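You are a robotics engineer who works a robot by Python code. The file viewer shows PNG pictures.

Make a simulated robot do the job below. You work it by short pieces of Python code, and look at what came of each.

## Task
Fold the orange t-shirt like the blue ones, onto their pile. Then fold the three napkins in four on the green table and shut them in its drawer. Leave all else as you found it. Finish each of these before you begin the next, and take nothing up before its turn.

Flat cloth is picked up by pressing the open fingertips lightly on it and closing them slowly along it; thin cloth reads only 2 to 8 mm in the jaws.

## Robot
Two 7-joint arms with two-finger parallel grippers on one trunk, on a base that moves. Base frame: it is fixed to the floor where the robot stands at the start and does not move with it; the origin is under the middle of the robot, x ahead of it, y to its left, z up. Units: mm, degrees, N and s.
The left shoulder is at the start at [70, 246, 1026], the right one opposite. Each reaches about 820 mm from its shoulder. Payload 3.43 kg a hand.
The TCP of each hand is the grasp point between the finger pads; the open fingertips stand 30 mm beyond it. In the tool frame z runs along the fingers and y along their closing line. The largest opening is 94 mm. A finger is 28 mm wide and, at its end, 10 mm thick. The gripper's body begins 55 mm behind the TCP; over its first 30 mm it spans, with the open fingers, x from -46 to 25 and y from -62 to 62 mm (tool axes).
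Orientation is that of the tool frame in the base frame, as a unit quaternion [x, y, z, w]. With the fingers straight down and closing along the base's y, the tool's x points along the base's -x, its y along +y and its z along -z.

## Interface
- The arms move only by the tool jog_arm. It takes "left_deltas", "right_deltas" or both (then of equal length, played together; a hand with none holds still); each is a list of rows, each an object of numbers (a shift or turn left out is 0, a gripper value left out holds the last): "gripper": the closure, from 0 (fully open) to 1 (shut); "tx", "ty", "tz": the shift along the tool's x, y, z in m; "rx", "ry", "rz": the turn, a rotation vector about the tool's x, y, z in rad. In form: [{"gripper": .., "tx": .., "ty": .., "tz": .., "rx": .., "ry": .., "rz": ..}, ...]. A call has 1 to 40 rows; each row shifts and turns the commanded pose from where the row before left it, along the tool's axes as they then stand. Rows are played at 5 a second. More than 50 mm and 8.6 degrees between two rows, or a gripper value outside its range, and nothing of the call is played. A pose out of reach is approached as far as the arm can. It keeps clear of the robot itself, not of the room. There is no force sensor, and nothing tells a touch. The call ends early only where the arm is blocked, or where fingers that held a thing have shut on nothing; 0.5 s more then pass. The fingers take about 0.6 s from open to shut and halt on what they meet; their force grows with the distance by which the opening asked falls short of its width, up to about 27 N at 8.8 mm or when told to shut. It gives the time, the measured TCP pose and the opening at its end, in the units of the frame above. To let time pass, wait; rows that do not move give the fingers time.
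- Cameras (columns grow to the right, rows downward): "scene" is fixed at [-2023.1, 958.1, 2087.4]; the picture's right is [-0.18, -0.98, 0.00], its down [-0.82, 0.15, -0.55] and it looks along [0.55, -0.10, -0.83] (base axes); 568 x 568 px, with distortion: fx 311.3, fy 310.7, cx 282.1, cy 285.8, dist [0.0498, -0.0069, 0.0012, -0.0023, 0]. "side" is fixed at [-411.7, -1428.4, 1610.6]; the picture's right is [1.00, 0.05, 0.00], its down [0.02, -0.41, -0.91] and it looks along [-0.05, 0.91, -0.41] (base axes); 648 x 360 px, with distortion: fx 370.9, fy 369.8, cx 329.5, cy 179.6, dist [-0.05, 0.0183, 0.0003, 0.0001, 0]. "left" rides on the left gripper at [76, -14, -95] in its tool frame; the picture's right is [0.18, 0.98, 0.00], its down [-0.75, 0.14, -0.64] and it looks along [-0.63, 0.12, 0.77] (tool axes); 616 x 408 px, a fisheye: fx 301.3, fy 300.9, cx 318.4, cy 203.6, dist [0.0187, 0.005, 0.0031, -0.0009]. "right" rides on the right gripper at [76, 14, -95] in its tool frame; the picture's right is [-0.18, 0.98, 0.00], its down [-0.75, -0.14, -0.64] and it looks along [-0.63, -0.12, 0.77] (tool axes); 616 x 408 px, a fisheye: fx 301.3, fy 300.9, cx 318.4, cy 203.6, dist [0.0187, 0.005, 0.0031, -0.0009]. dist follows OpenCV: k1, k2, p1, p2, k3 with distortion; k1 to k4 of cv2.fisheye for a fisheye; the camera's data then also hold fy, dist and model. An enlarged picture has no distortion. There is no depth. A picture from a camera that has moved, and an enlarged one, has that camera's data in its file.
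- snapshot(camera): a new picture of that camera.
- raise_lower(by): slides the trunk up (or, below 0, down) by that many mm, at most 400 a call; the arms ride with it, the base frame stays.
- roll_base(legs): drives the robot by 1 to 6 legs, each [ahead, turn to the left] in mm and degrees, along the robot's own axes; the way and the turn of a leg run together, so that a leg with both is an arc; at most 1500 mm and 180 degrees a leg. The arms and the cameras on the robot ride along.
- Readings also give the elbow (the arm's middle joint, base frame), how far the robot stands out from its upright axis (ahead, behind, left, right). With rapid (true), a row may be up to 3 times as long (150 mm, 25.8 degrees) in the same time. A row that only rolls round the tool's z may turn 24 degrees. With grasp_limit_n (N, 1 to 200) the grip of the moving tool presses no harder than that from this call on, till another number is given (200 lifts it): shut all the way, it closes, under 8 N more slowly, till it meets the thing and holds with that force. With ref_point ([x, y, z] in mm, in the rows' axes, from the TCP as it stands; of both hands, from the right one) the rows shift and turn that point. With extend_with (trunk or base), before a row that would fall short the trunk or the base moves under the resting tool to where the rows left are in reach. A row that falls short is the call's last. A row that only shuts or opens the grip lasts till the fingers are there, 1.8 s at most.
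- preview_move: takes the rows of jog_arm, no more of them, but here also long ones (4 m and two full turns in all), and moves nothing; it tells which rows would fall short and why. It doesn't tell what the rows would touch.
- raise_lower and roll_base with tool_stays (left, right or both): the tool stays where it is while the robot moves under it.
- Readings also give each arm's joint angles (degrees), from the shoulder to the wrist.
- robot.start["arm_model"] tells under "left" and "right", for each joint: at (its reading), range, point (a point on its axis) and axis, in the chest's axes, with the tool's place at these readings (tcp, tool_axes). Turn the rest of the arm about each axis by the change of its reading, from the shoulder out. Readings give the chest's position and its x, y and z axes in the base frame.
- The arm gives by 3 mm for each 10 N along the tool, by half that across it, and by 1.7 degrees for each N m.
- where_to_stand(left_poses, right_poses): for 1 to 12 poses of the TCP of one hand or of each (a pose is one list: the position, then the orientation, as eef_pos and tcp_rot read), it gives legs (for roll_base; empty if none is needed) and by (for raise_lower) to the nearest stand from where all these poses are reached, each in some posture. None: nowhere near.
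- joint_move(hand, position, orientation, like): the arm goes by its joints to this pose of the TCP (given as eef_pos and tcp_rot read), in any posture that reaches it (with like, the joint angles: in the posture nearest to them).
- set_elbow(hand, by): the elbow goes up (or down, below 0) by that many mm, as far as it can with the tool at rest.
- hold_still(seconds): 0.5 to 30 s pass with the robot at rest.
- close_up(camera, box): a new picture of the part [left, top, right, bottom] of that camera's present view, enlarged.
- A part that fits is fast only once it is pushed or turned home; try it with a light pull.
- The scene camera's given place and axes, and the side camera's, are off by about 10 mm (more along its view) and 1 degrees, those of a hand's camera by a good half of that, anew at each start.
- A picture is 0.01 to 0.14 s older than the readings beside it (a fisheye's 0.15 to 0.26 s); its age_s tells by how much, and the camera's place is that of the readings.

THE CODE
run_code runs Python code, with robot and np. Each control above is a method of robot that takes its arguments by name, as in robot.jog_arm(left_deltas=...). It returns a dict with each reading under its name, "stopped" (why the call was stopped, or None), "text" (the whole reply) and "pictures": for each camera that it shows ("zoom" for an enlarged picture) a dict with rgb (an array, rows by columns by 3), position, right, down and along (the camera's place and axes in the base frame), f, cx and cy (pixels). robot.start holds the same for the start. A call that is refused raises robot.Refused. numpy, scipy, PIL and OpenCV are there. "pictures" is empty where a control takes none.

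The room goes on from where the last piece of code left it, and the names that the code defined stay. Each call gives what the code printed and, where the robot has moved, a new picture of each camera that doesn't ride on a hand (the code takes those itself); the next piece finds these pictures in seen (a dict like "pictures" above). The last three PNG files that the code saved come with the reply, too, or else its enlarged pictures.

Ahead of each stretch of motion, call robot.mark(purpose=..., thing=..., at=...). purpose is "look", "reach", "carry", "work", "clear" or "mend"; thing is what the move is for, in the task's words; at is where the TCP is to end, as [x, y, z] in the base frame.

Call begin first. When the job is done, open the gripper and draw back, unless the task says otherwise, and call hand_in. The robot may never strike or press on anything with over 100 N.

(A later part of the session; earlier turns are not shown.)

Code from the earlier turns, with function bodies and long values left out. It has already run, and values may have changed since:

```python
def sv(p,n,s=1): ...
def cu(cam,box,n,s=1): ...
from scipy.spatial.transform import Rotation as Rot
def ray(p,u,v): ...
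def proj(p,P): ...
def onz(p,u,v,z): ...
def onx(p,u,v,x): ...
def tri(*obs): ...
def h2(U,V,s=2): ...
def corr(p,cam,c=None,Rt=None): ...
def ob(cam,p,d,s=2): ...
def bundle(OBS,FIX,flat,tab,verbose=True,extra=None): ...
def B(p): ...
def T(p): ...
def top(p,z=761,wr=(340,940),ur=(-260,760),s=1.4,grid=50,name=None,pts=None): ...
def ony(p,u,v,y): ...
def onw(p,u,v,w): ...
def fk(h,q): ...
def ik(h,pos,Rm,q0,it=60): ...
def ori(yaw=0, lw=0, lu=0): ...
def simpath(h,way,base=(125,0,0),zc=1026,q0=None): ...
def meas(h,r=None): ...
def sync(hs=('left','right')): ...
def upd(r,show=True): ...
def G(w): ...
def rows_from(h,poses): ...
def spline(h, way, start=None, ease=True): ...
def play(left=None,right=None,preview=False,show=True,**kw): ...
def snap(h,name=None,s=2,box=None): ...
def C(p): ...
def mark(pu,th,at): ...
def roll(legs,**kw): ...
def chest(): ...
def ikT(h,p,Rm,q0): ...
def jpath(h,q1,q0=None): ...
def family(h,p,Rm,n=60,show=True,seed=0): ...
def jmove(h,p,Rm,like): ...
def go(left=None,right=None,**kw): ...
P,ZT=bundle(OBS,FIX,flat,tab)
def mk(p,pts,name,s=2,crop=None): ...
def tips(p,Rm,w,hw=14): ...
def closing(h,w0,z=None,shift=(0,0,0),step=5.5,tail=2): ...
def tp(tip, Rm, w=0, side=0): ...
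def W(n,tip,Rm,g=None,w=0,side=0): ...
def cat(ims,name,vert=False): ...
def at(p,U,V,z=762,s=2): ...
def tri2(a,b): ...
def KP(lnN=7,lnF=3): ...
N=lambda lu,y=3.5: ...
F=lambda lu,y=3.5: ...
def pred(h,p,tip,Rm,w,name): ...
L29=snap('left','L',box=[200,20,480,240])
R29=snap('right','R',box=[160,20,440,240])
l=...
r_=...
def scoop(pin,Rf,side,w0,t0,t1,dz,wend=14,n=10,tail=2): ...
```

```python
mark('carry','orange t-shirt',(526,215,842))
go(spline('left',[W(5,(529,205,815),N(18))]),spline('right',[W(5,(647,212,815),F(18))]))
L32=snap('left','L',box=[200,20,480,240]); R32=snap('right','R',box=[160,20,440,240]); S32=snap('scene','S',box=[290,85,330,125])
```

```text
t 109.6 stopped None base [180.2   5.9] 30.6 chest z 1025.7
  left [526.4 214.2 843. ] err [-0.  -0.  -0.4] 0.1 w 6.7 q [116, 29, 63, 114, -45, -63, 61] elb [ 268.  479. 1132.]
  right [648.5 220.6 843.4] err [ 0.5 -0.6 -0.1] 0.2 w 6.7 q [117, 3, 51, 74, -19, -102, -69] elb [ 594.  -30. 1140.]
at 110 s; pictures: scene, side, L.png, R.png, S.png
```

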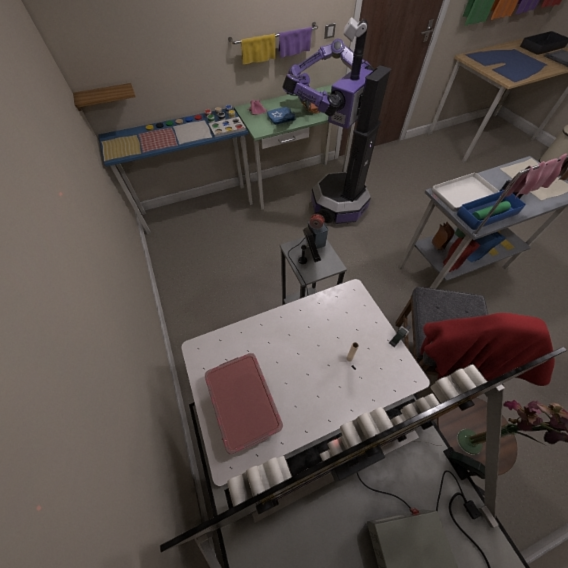

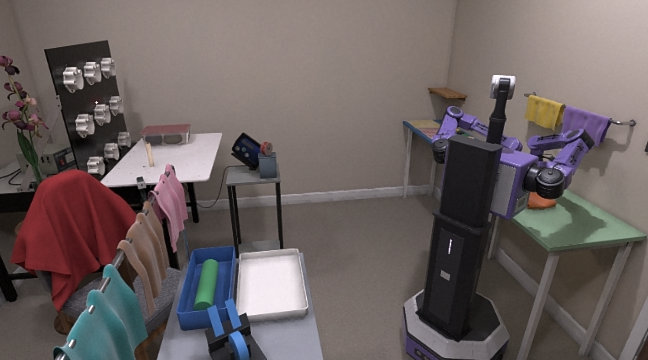

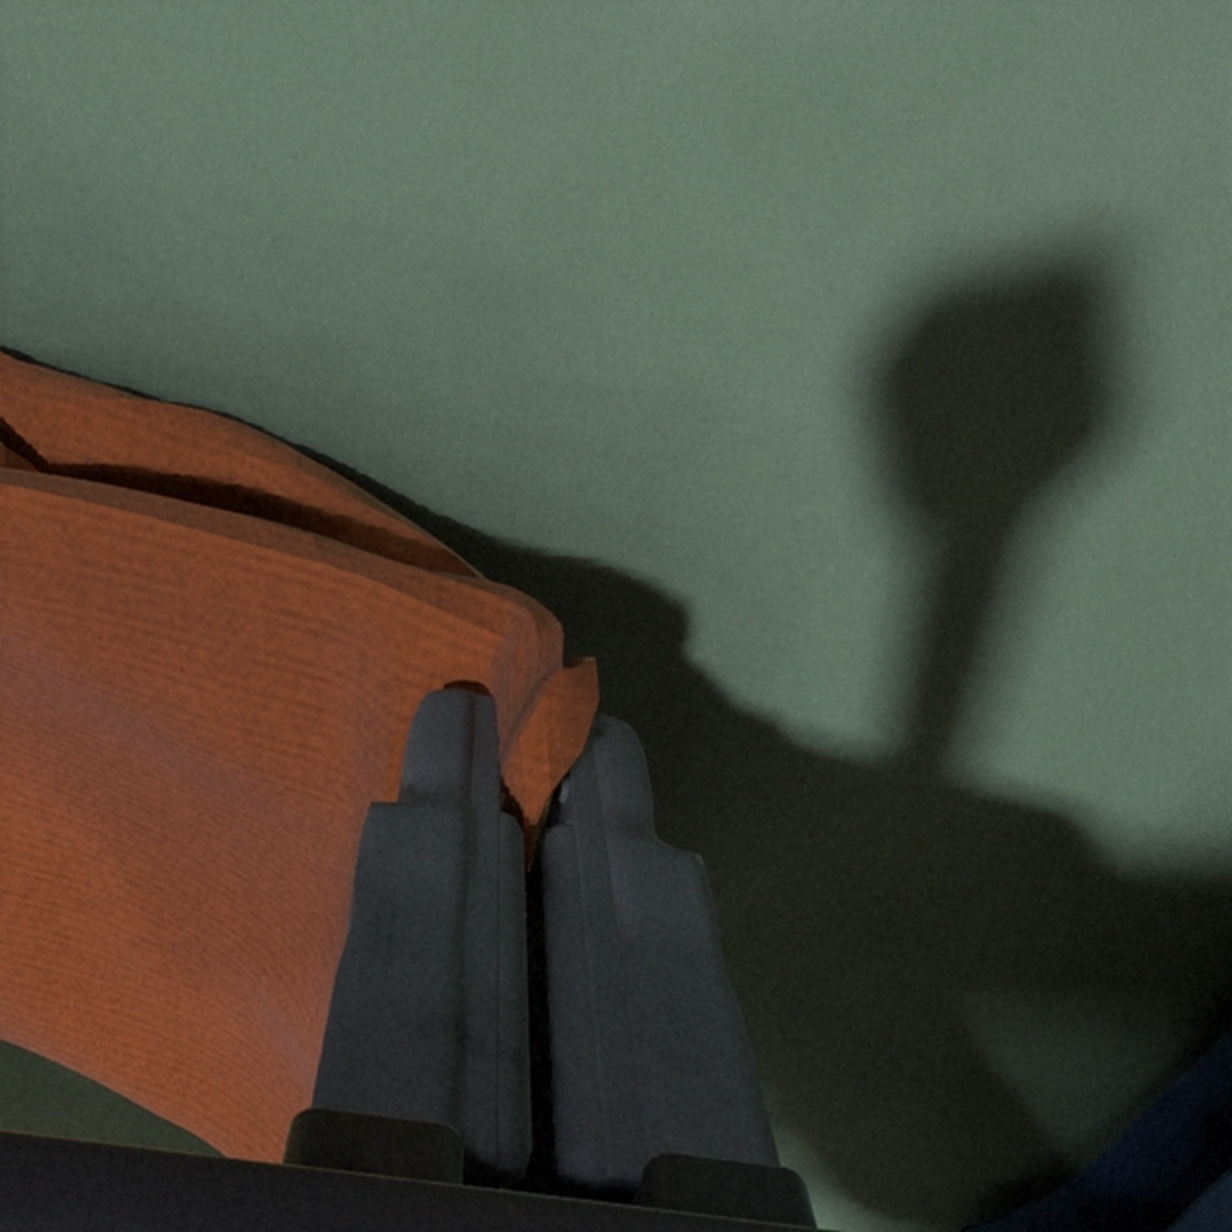

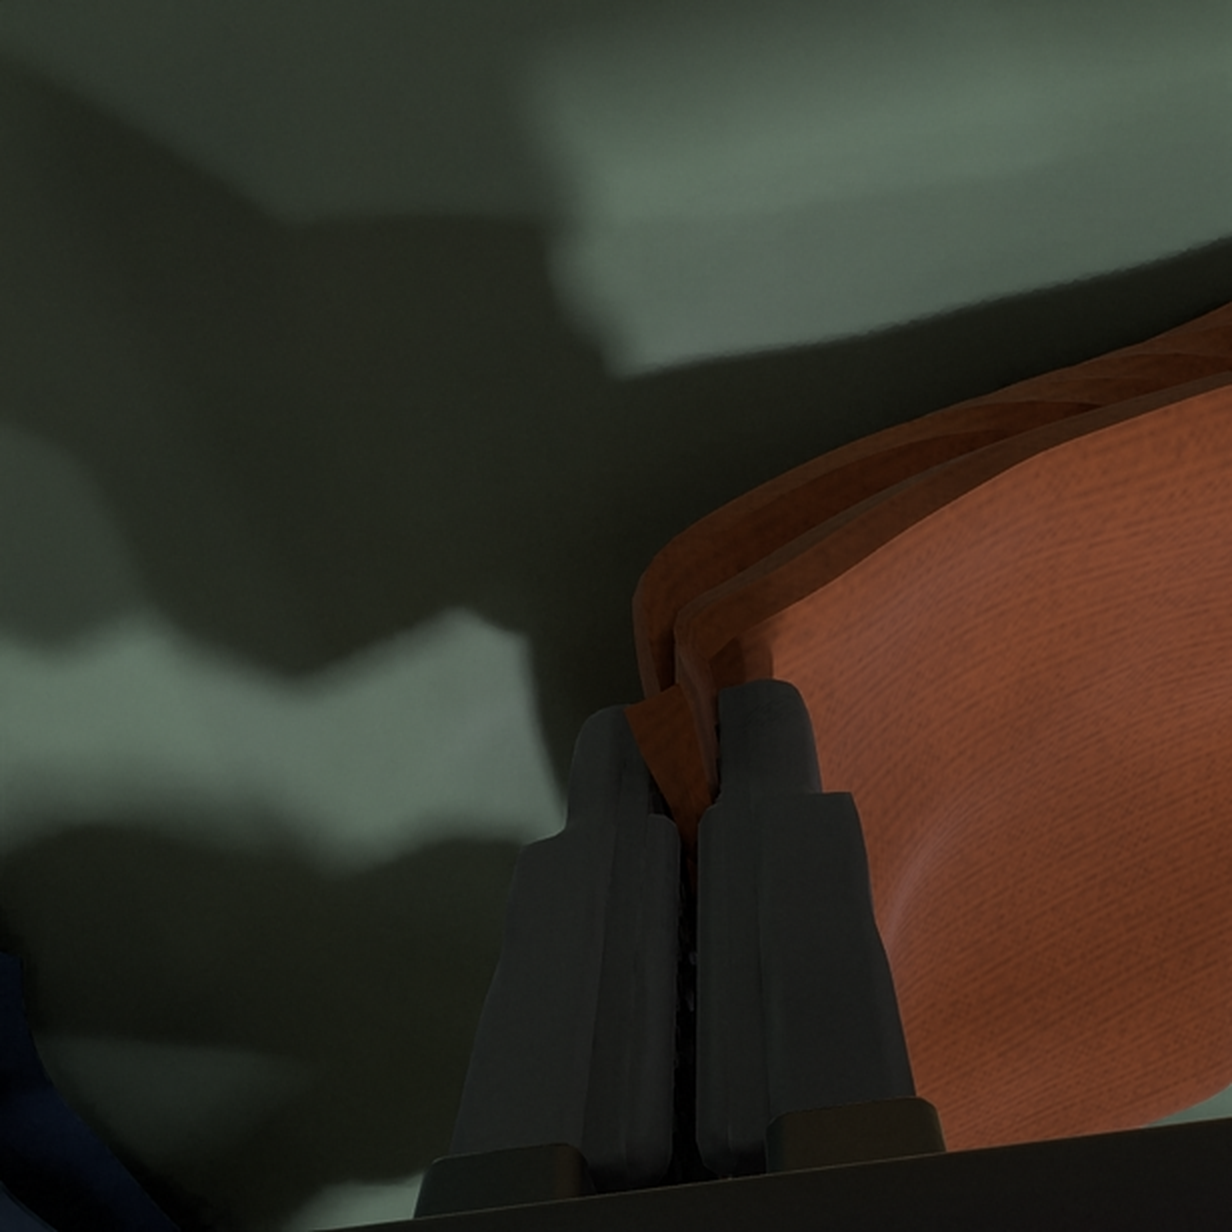

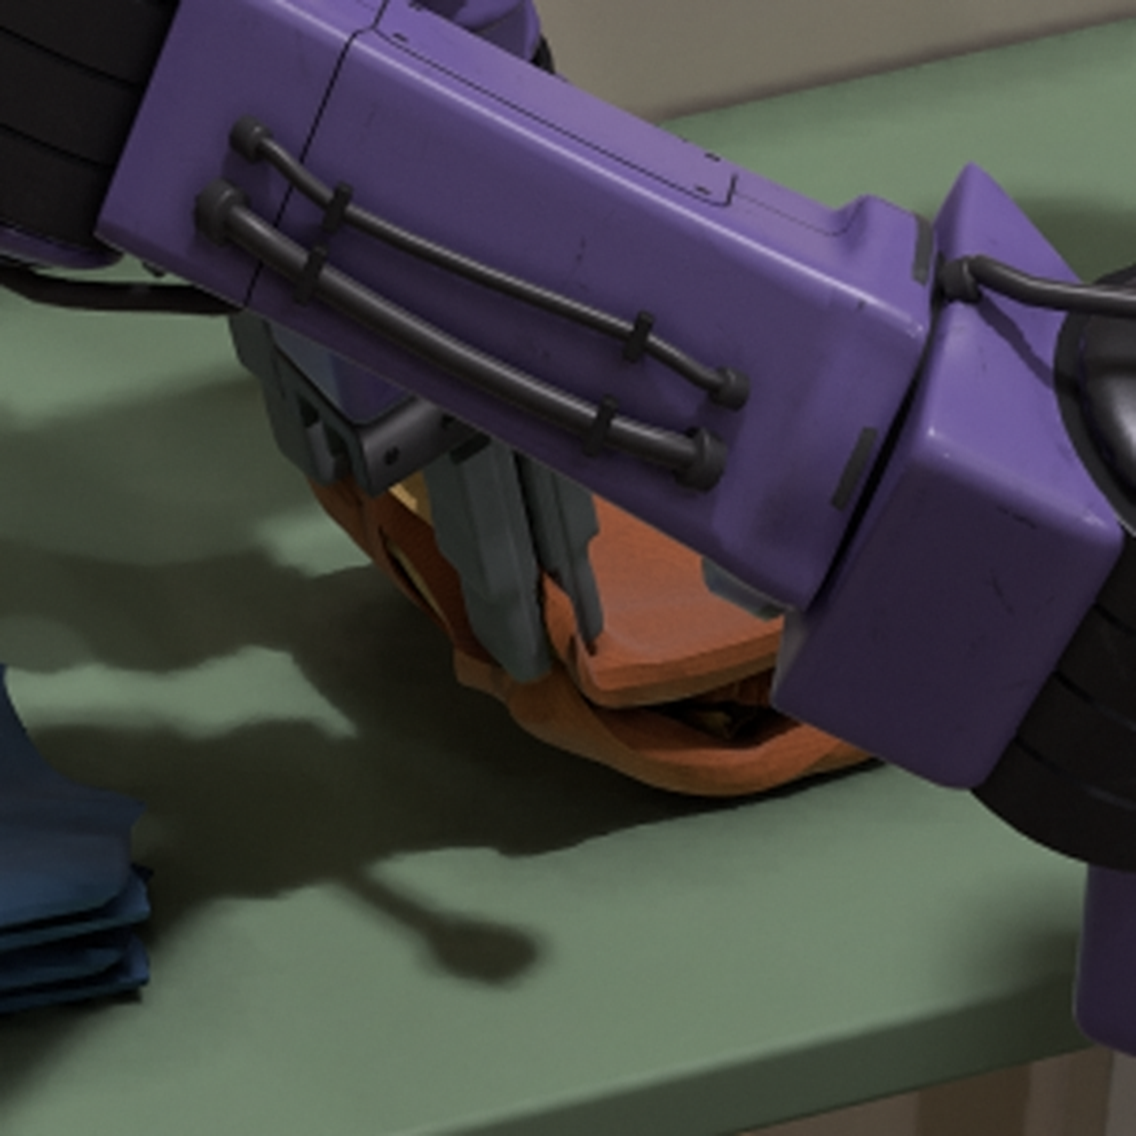

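```python
print('fold near',at(L29,10,400,782),'fold far',at(R29,1215,345,782))
def pair(cw,cu,yaw,z,half=59):
    d=np.array([np.cos(np.radians(yaw)),np.sin(np.radians(yaw))])*half
    return (cw-d[0],cu-d[1],z),(cw+d[0],cu+d[1],z)
def PW(n,cw,cu,yaw,z,lu):
    a,b=pair(cw,cu,yaw,z); Rz=Rot.from_rotvec([0,0,np.radians(yaw)]).as_matrix()
    return W(n,a,Rz@N(lu,0)),W(n,b,Rz@F(lu,0))
def pgo(ws,**k): return go(spline('left',[w[0] for w in ws]),spline('right',[w[1] for w in ws]),**k)
mark('carry','orange t-shirt',(545,250,1018))
pgo([PW(5,590,195,2,905,8),PW(7,602,240,-8,990,-5)])
S33=snap('scene','S0',box=[280,70,335,125])
roll([[45,22]])
L33=snap('left','L'); R33=snap('right','R'); S33=snap('scene','S',box=[260,65,325,130])
```

```text
fold near [533.6  53.1 782. ] fold far [669.3  62.9 782. ]
t 112.6 stopped None base [180.2   5.9] 30.6 chest z 1024.6
  left [ 540.9  245.2 1019.7] err [ 0.3 -0.8 -0.1] 0.2 w 6.4 q [138, 21, 69, 101, -23, -98, 61] elb [ 245.  419. 1227.]
  right [ 661.3  228.6 1019.7] err [ 0.2 -0.4 -0.2] 0.3 w 6.4 q [135, 16, 58, 79, -14, -97, -64] elb [ 580. -114. 1214.]
t 115.1 stopped None base [215.9  35.9] 52.6 chest z 1024.6
  left [ 455.8  393.9 1019.4] err [0. 0. 0.] 0.0 w 6.1 q [139, 21, 69, 101, -23, -98, 61] elb [ 116.  441. 1227.]
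  right [ 574.2  423.4 1019.4] err [0. 0. 0.] 0.0 w 6.4 q [135, 16, 58, 79, -14, -97, -64] elb [ 630.   75. 1214.]
at 118 s; pictures: scene, side, L.png, R.png, S.png
```

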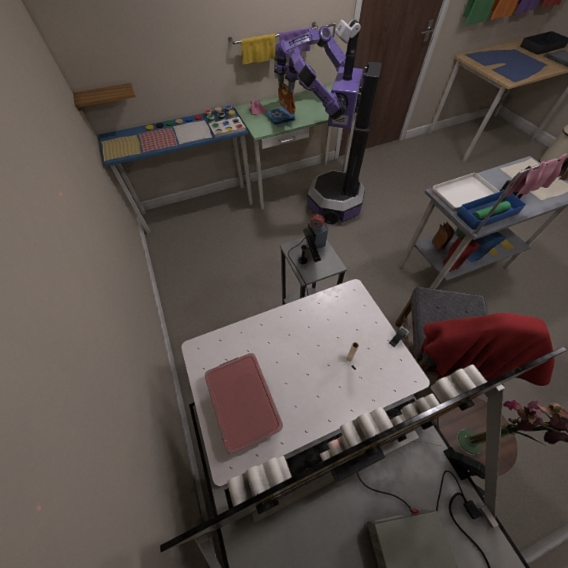

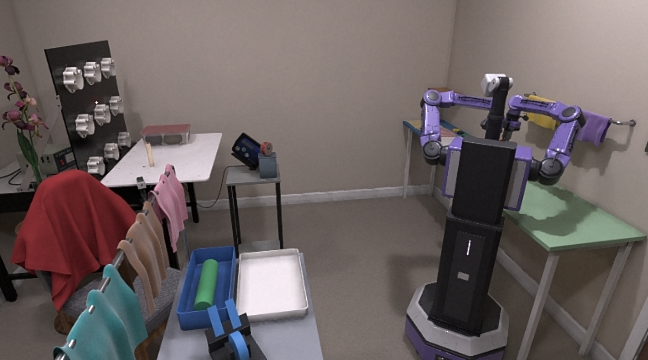

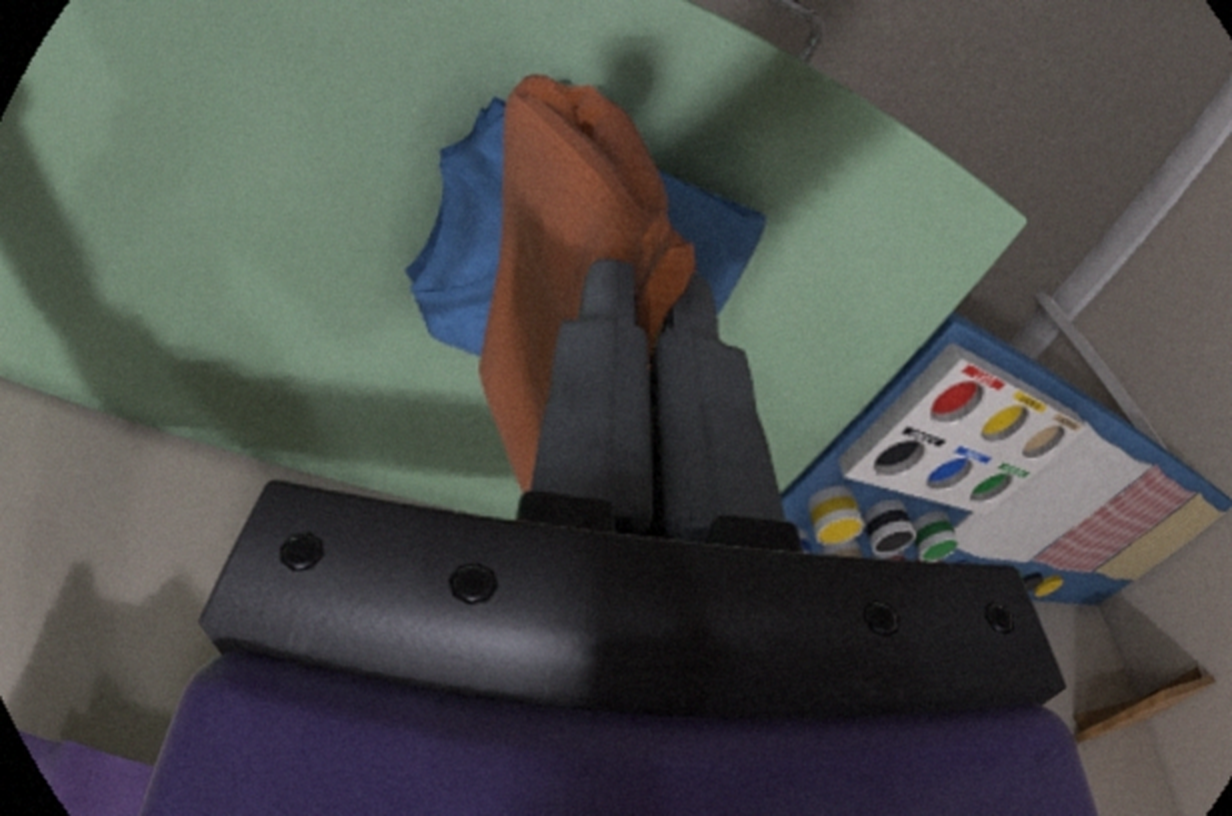

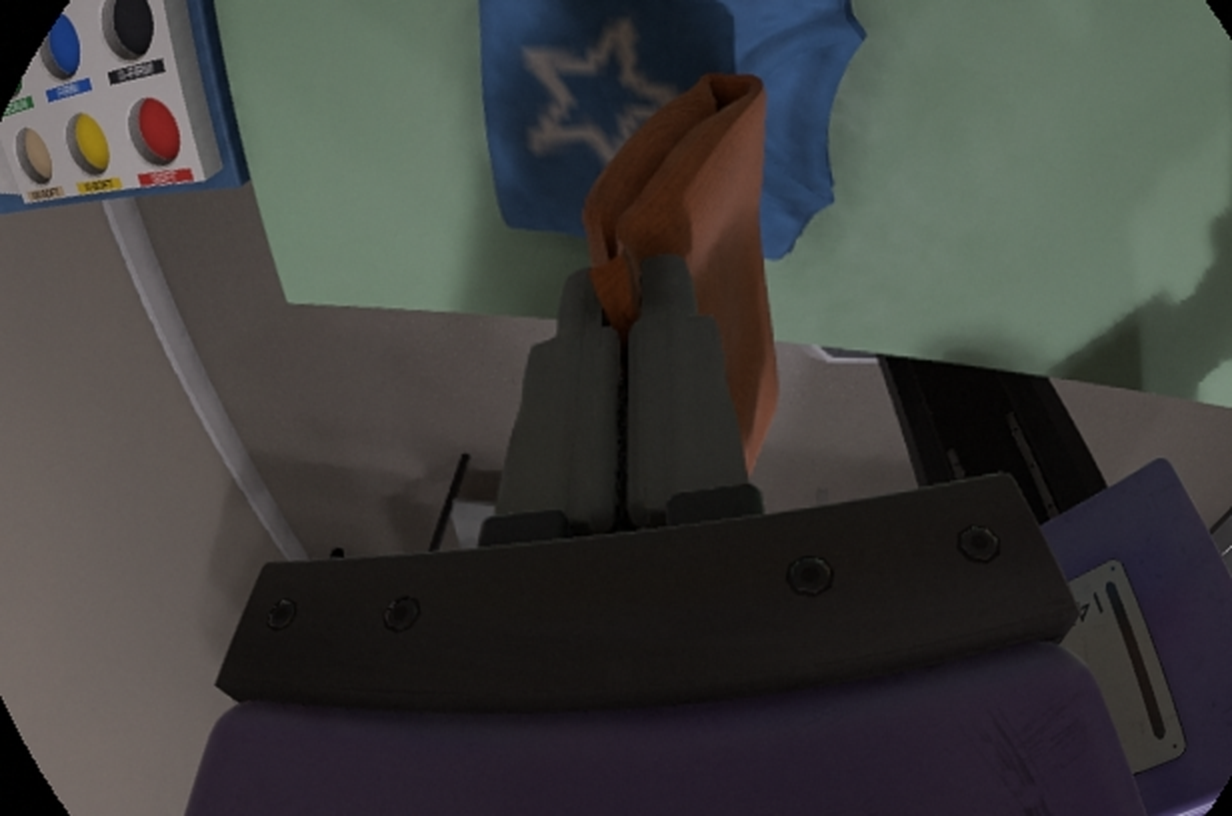

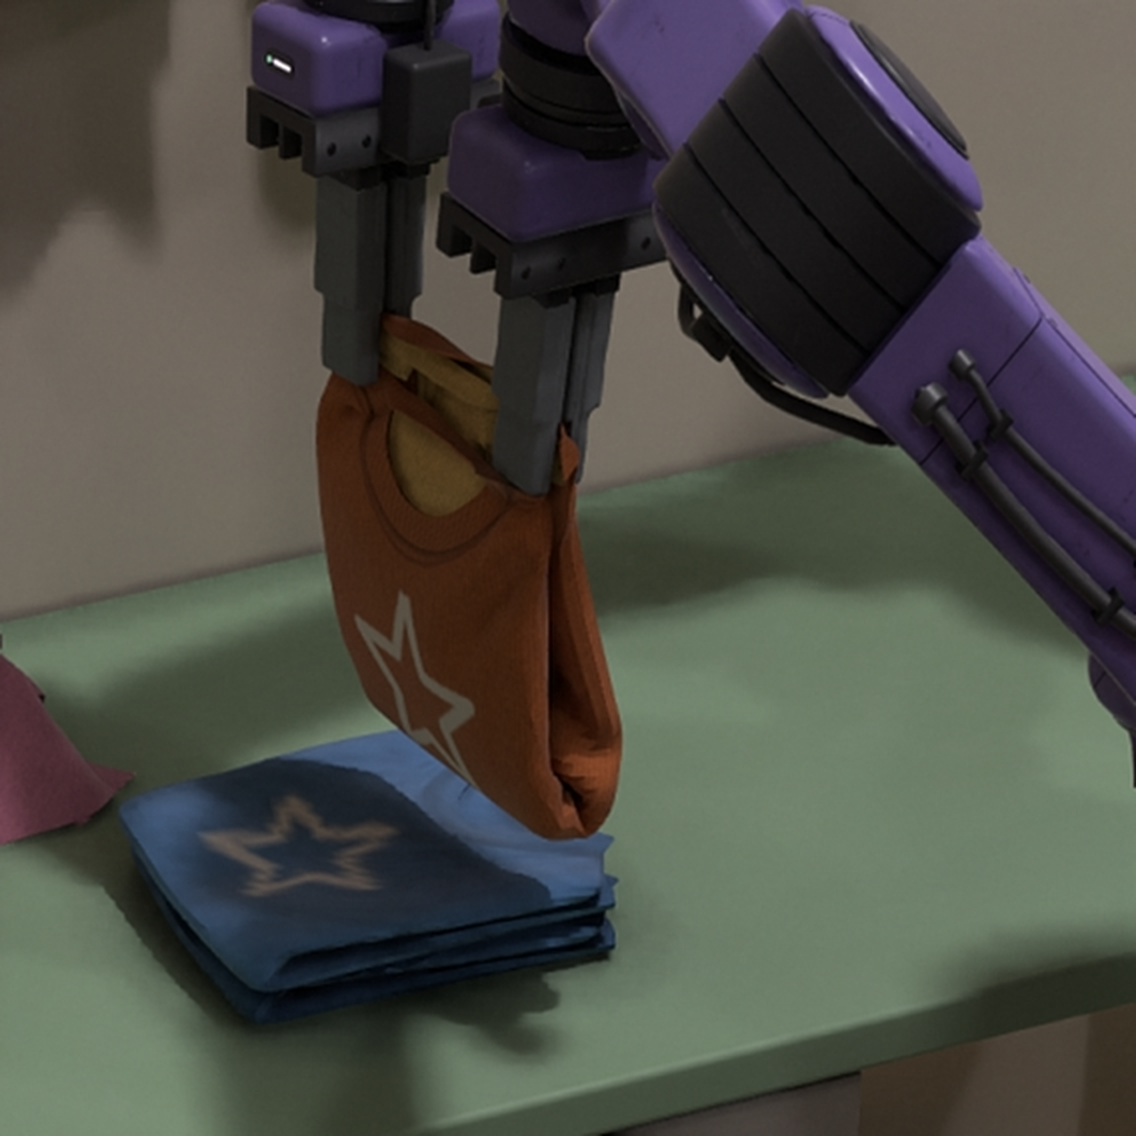

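```python
print('bottom near',tri2((L33,555,80),(S33,570,838)),'bottom far',tri2((R33,730,75),(S33,385,715)))
print('T3',tri2((L33,1027,221),(R33,287,302)),T(P['T3']))
print('pile near fold',tri2((L33,765,217),(R33,505,224)),'collar near',tri2((L33,441,150),(R33,833,200)),'collar far',tri2((L33,406,271),(R33,866,37)))
print('pile far side',at(L33,430,335,792),at(R33,482,30,792),at(R33,780,258,788),at(L33,497,98,785))
print([ (meas(h)[0]+30*meas(h)[1][:,2]).round(1) for h in('left','right')])
```

```text
bottom near (array([456.3, 371.5, 835.4]), [7.5, 7.5]) bottom far (array([600.9, 401.6, 831.1]), [4.6, 4.6])
T3 (array([400.8, 718.3, 758.6]), [2.3, 2.3]) [402.4 716.4 758. ]
pile near fold (array([490.4, 514.6, 786.8]), [2.0, 2.0]) collar near (array([525.3, 323.1, 783.1]), [0.5, 0.5]) collar far (array([621.3, 321.5, 769.9]), [0.4, 0.4])
pile far side [650.3 349.1 792. ] [608.5 523.  792. ] [484.3 348.4 788. ] [485.5 342.6 785. ]
[array([457.5, 397.1, 989.6]), array([572.5, 425.8, 989.5])]
at 118 s; pictures: none, as the robot has not moved
```

```python
mark('carry','orange t-shirt',(510,356,848))
pgo([PW(5,555,500,4,988,-15),PW(4,567,553,0,968,-22)])
L34=snap('left'); S34=snap('scene','S0',box=[255,70,315,130])
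pgo([PW(4,567,505,0,946,-24),PW(4,567,440,0,905,-27),PW(4,567,392,0,858,-30),PW(3,567,370,0,822,-33)])
L35=snap('left','L'); R35=snap('right','R'); S35=snap('scene','S',box=[255,80,305,130])
```

```text
t 121.6 stopped None base [215.9  35.9] 52.6 chest z 1024.2
  left [505.4 541.2 996. ] err [-0.  -0.6  0.3] 0.1 w 6.1 q [127, 18, 65, 83, -47, -98, 36] elb [ 154.  464. 1186.]
  right [626.8 541.7 995.8] err [-0.3 -0.   0. ] 0.3 w 6.1 q [123, 7, 56, 56, -23, -77, -68] elb [ 615.  136. 1168.]
t 125.8 stopped None base [215.9  35.9] 52.6 chest z 1025.2
  left [506.1 353.1 847.6] err [ 0.6 -0.6  0.5] 0.1 w 6.1 q [128, -6, 60, 105, -60, -87, 75] elb [ 247.  395. 1188.]
  right [626.9 352.9 848. ] err [-0.1 -0.8  0.9] 0.2 w 6.1 q [140, 38, 31, 122, -77, -27, -50] elb [ 691.  -25. 1191.]
at 126 s; pictures: scene, side, L.png, R.png, S.png
```

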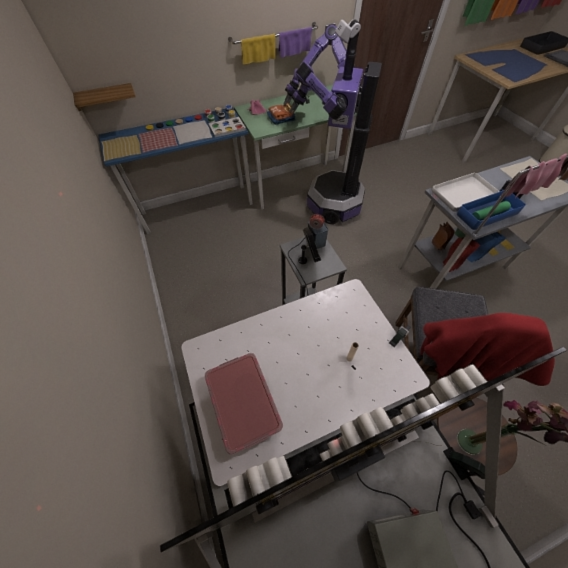

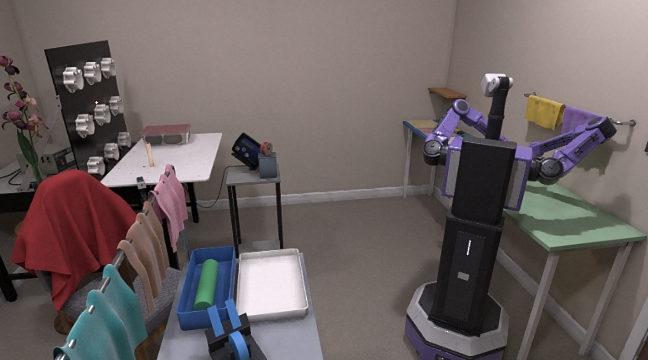

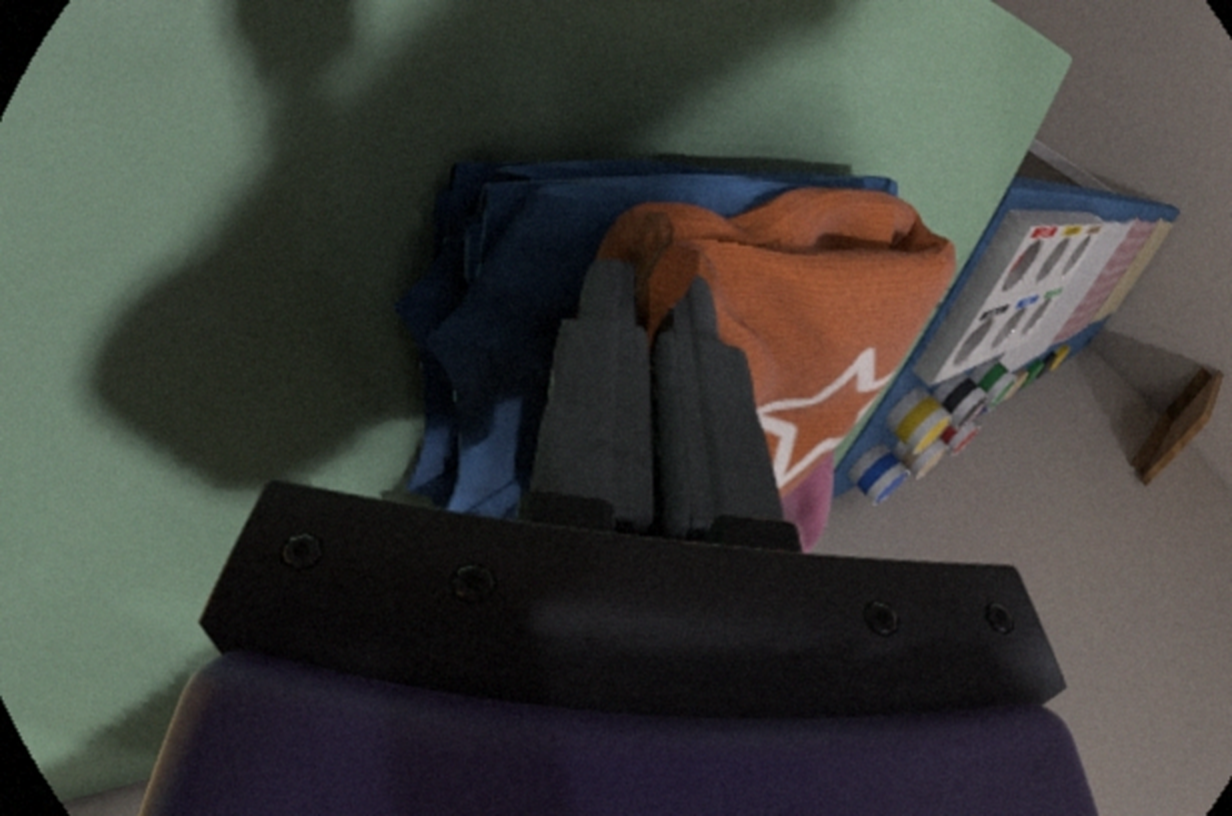

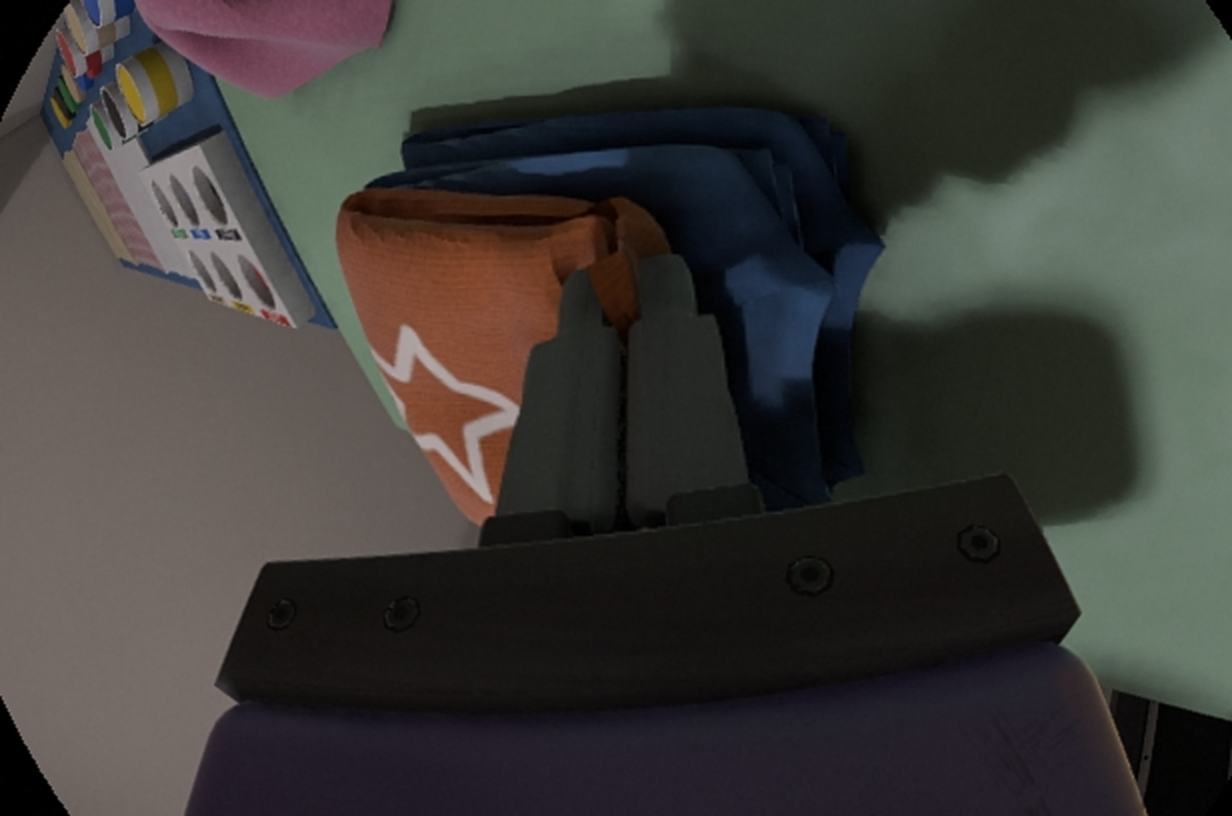

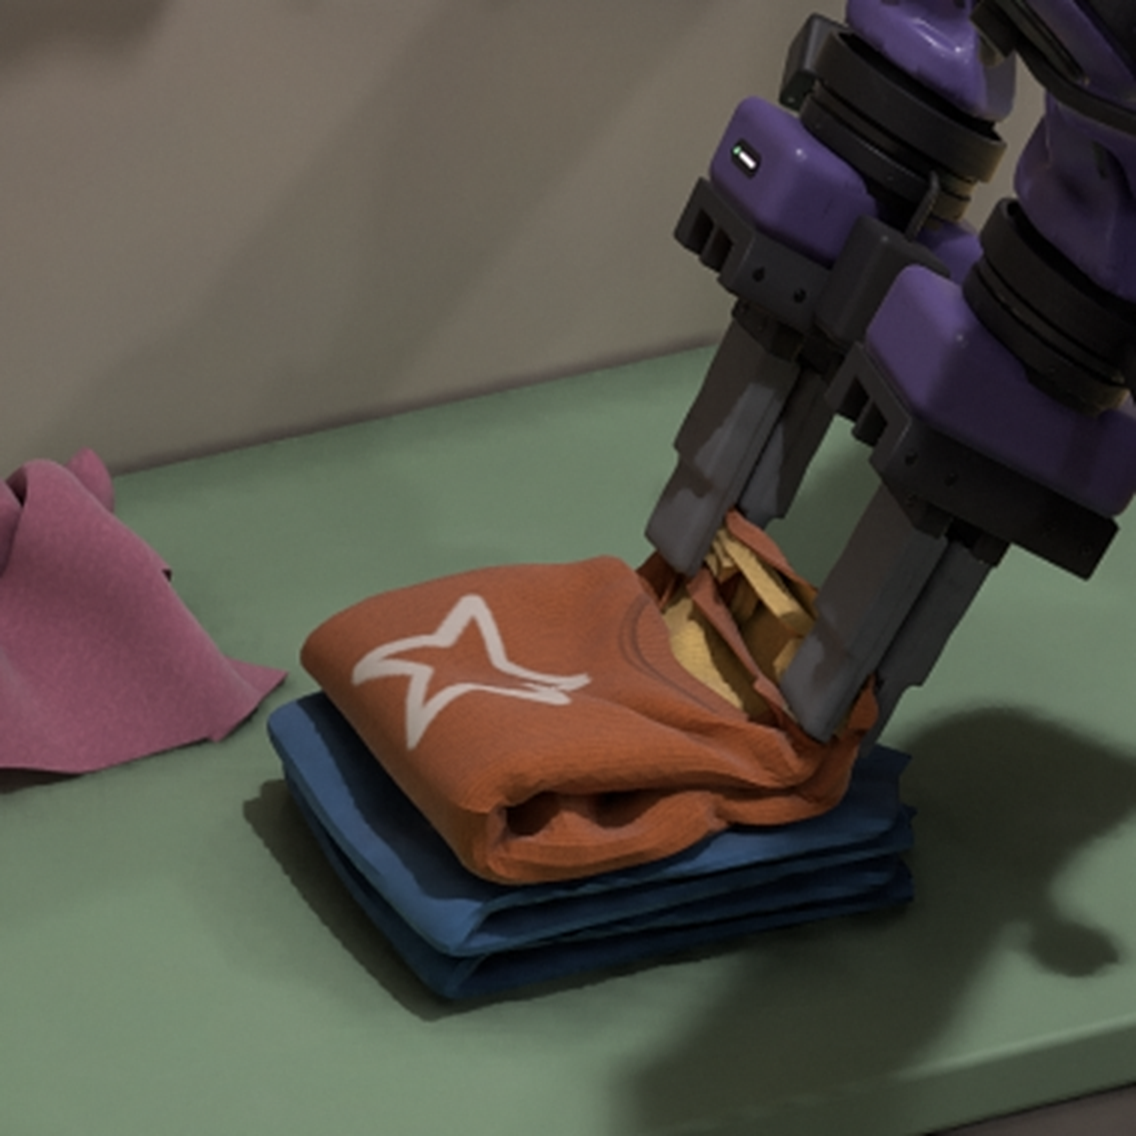

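```python
pgo([PW(3,567,365,0,812,-38)])
mark('clear','orange t-shirt',(508,368,850))
N0=lambda t:N(t,0); F0=lambda t:F(t,0)
go(spline('left',[W(4,(508,359,808),N0(-38),G(54),54,-1)],ease=False),spline('right',[W(4,(626,359,808),F0(-38),G(54),54,1)],ease=False))
L36=snap('left','L',box=[200,20,500,260]); R36=snap('right','R',box=[130,20,430,260]); S36=snap('scene','S',box=[260,88,300,128])
```

```text
t 127.2 stopped None base [215.9  35.9] 52.6 chest z 1025.2
  left [506.2 345.7 836.6] err [ 0.6 -0.9  1.1] 0.4 w 6.4 q [129, -11, 58, 104, -60, -88, 80] elb [ 265.  370. 1188.]
  right [626.4 345.5 837.2] err [-0.5 -1.1  1.6] 0.3 w 6.4 q [140, 40, 27, 126, -99, -20, -35] elb [ 696.  -35. 1185.]
t 128.5 stopped None base [215.9  35.9] 52.6 chest z 1025.1
  left [505.5 361.5 848.5] err [ 0.7 -0.3  0.4] 0.3 w 54.4 q [130, -8, 58, 105, -60, -88, 78] elb [ 255.  379. 1194.]
  right [627.1 361.6 848.6] err [-0.2 -0.2  0.4] 0.2 w 53.4 q [141, 37, 28, 122, -89, -20, -42] elb [ 688.  -23. 1194.]
at 129 s; pictures: scene, side, L.png, R.png, S.png
```

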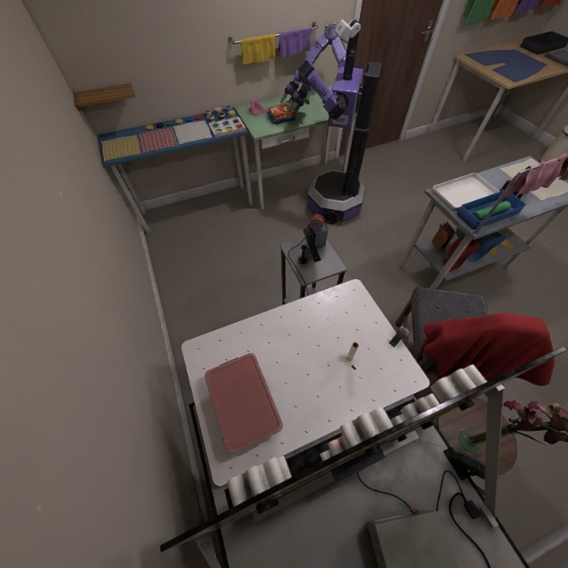

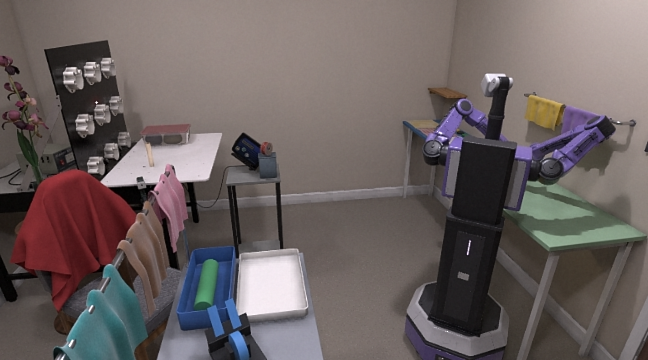

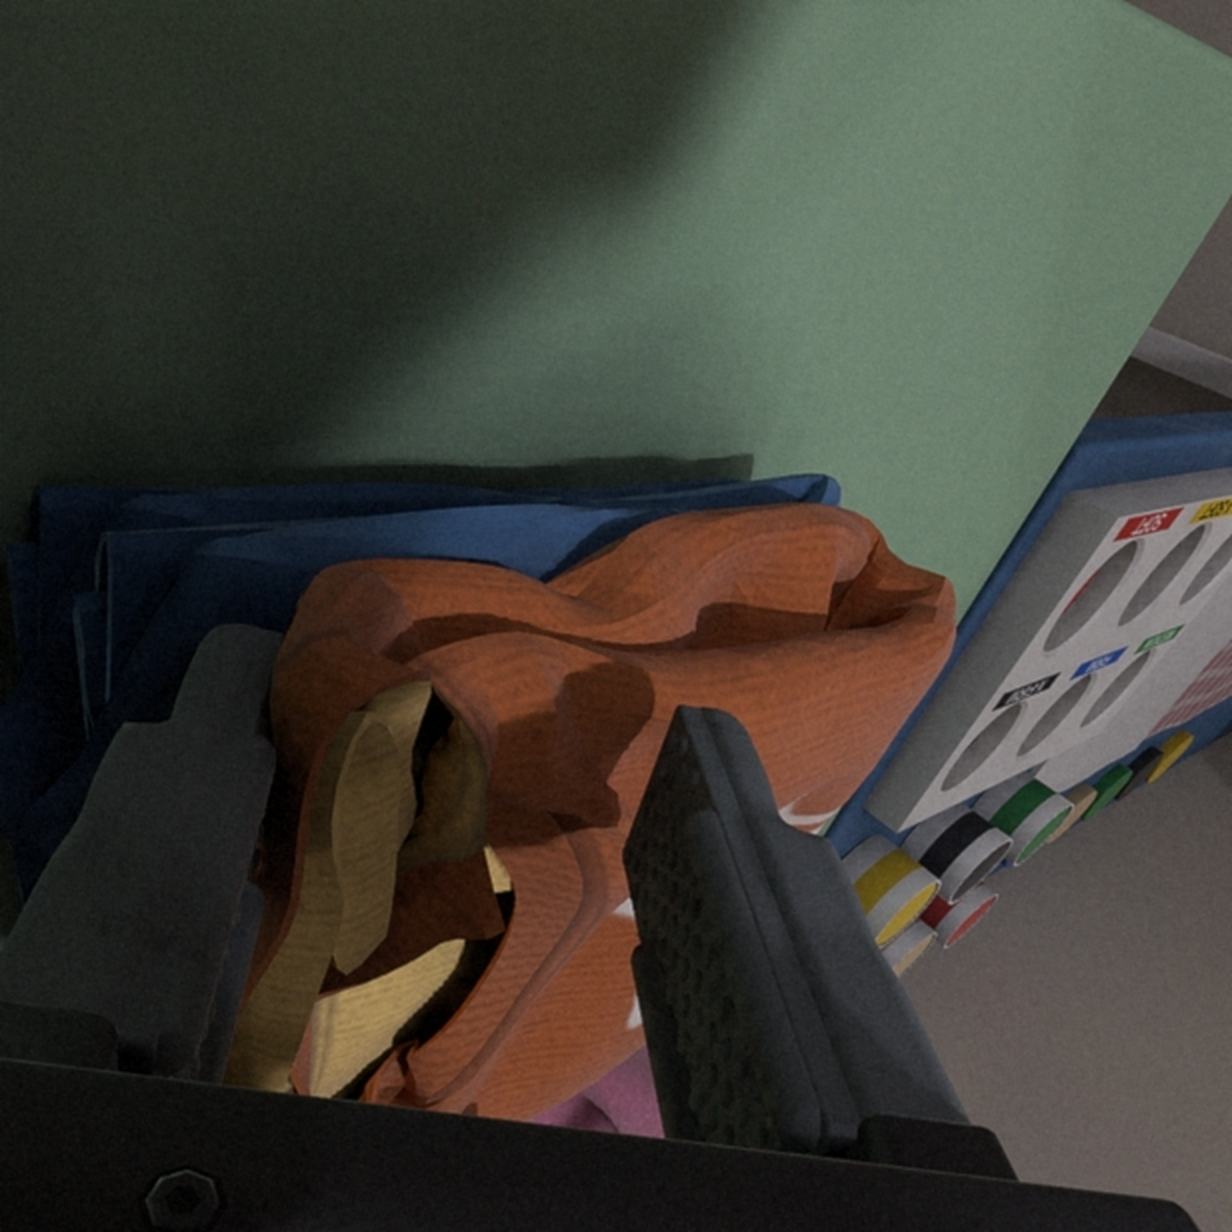

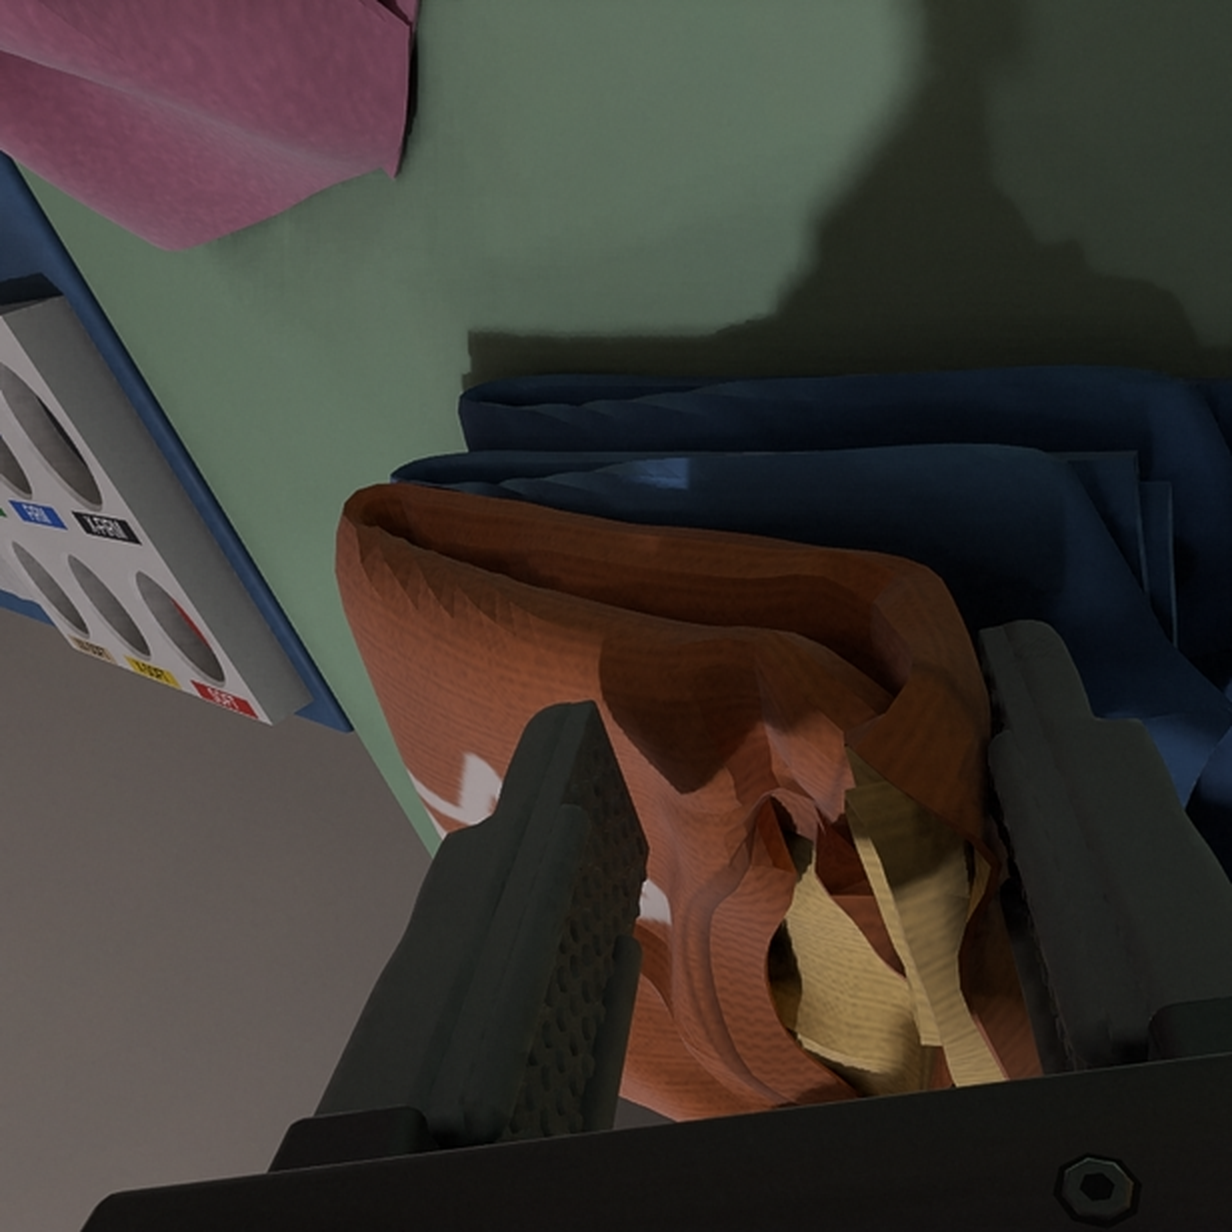

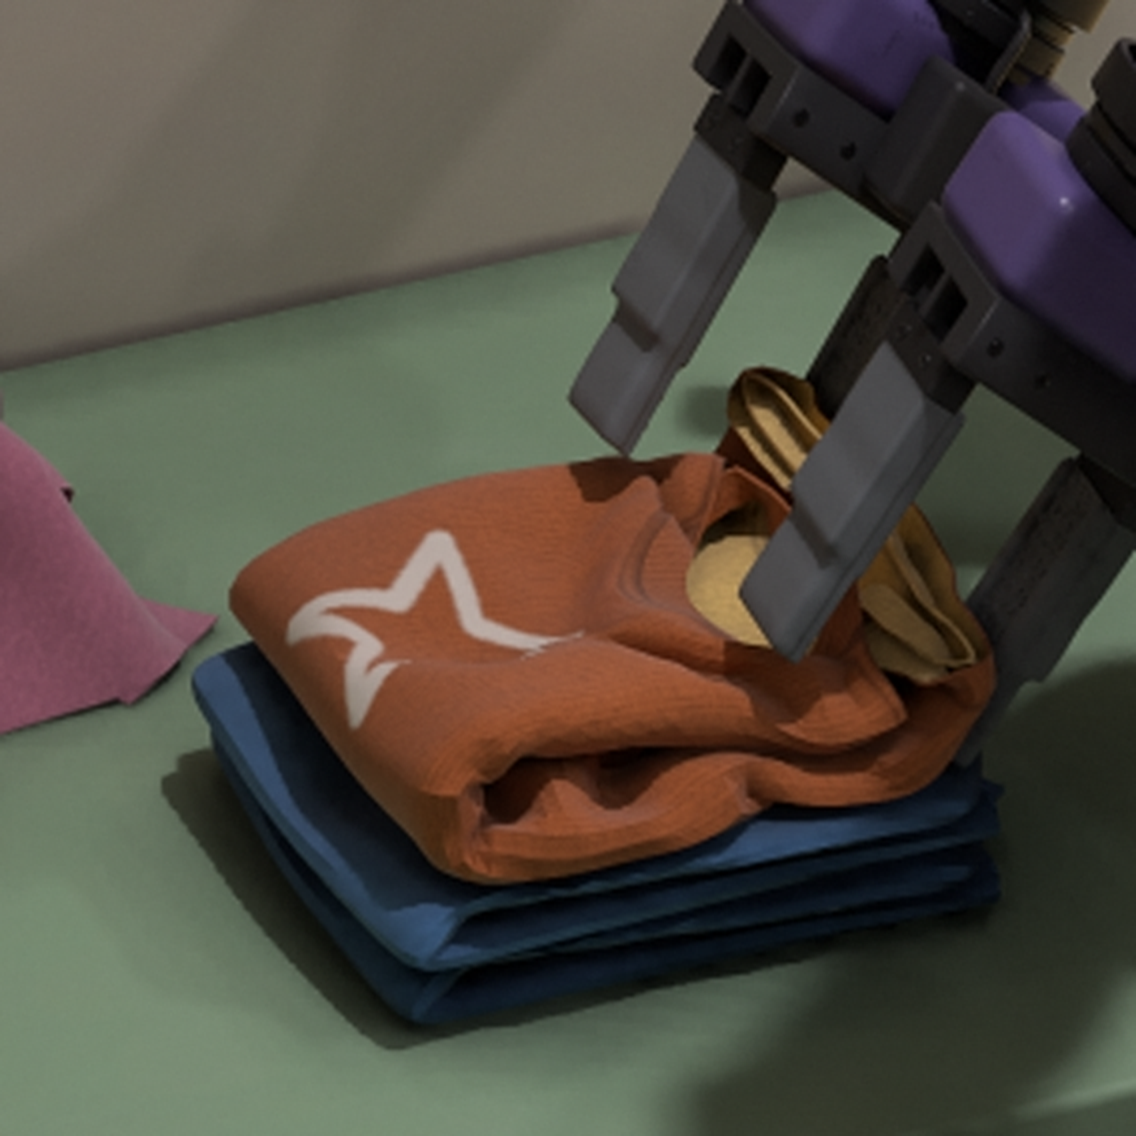

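```python
mark('work','orange t-shirt',(512,312,900))
def strk(h,w,Rf,s):
    return spline(h,[W(3,(w,345,813),Rf(-18),None,54,-s),W(3,(w,402,829),Rf(0),None,54,s),W(3,(w,375,821),Rf(3),None,54,s),W(4,(w,335,811),Rf(3),None,54,s),W(4,(w,340,870),Rf(0),None,54,s)])
go(strk('left',513,N0,1),strk('right',624,F0,-1))
L37=snap('left','L'); R37=snap('right','R'); S37=snap('scene','S',box=[260,88,300,128])
```

```text
t 132.5 stopped None base [215.9  35.9] 52.6 chest z 1024.7
  left [511.3 312.5 900.1] err [ 0.9 -0.5  0.2] 0.2 w 54.4 q [121, 10, 73, 101, -40, -83, 55] elb [ 200.  454. 1165.]
  right [625.4 312.8 899.9] err [ 0.4 -0.2 -0.1] 0.3 w 53.4 q [143, 29, 38, 108, -26, -75, -60] elb [ 661.    5. 1219.]
at 132 s; pictures: scene, side, L.png, R.png, S.png
```

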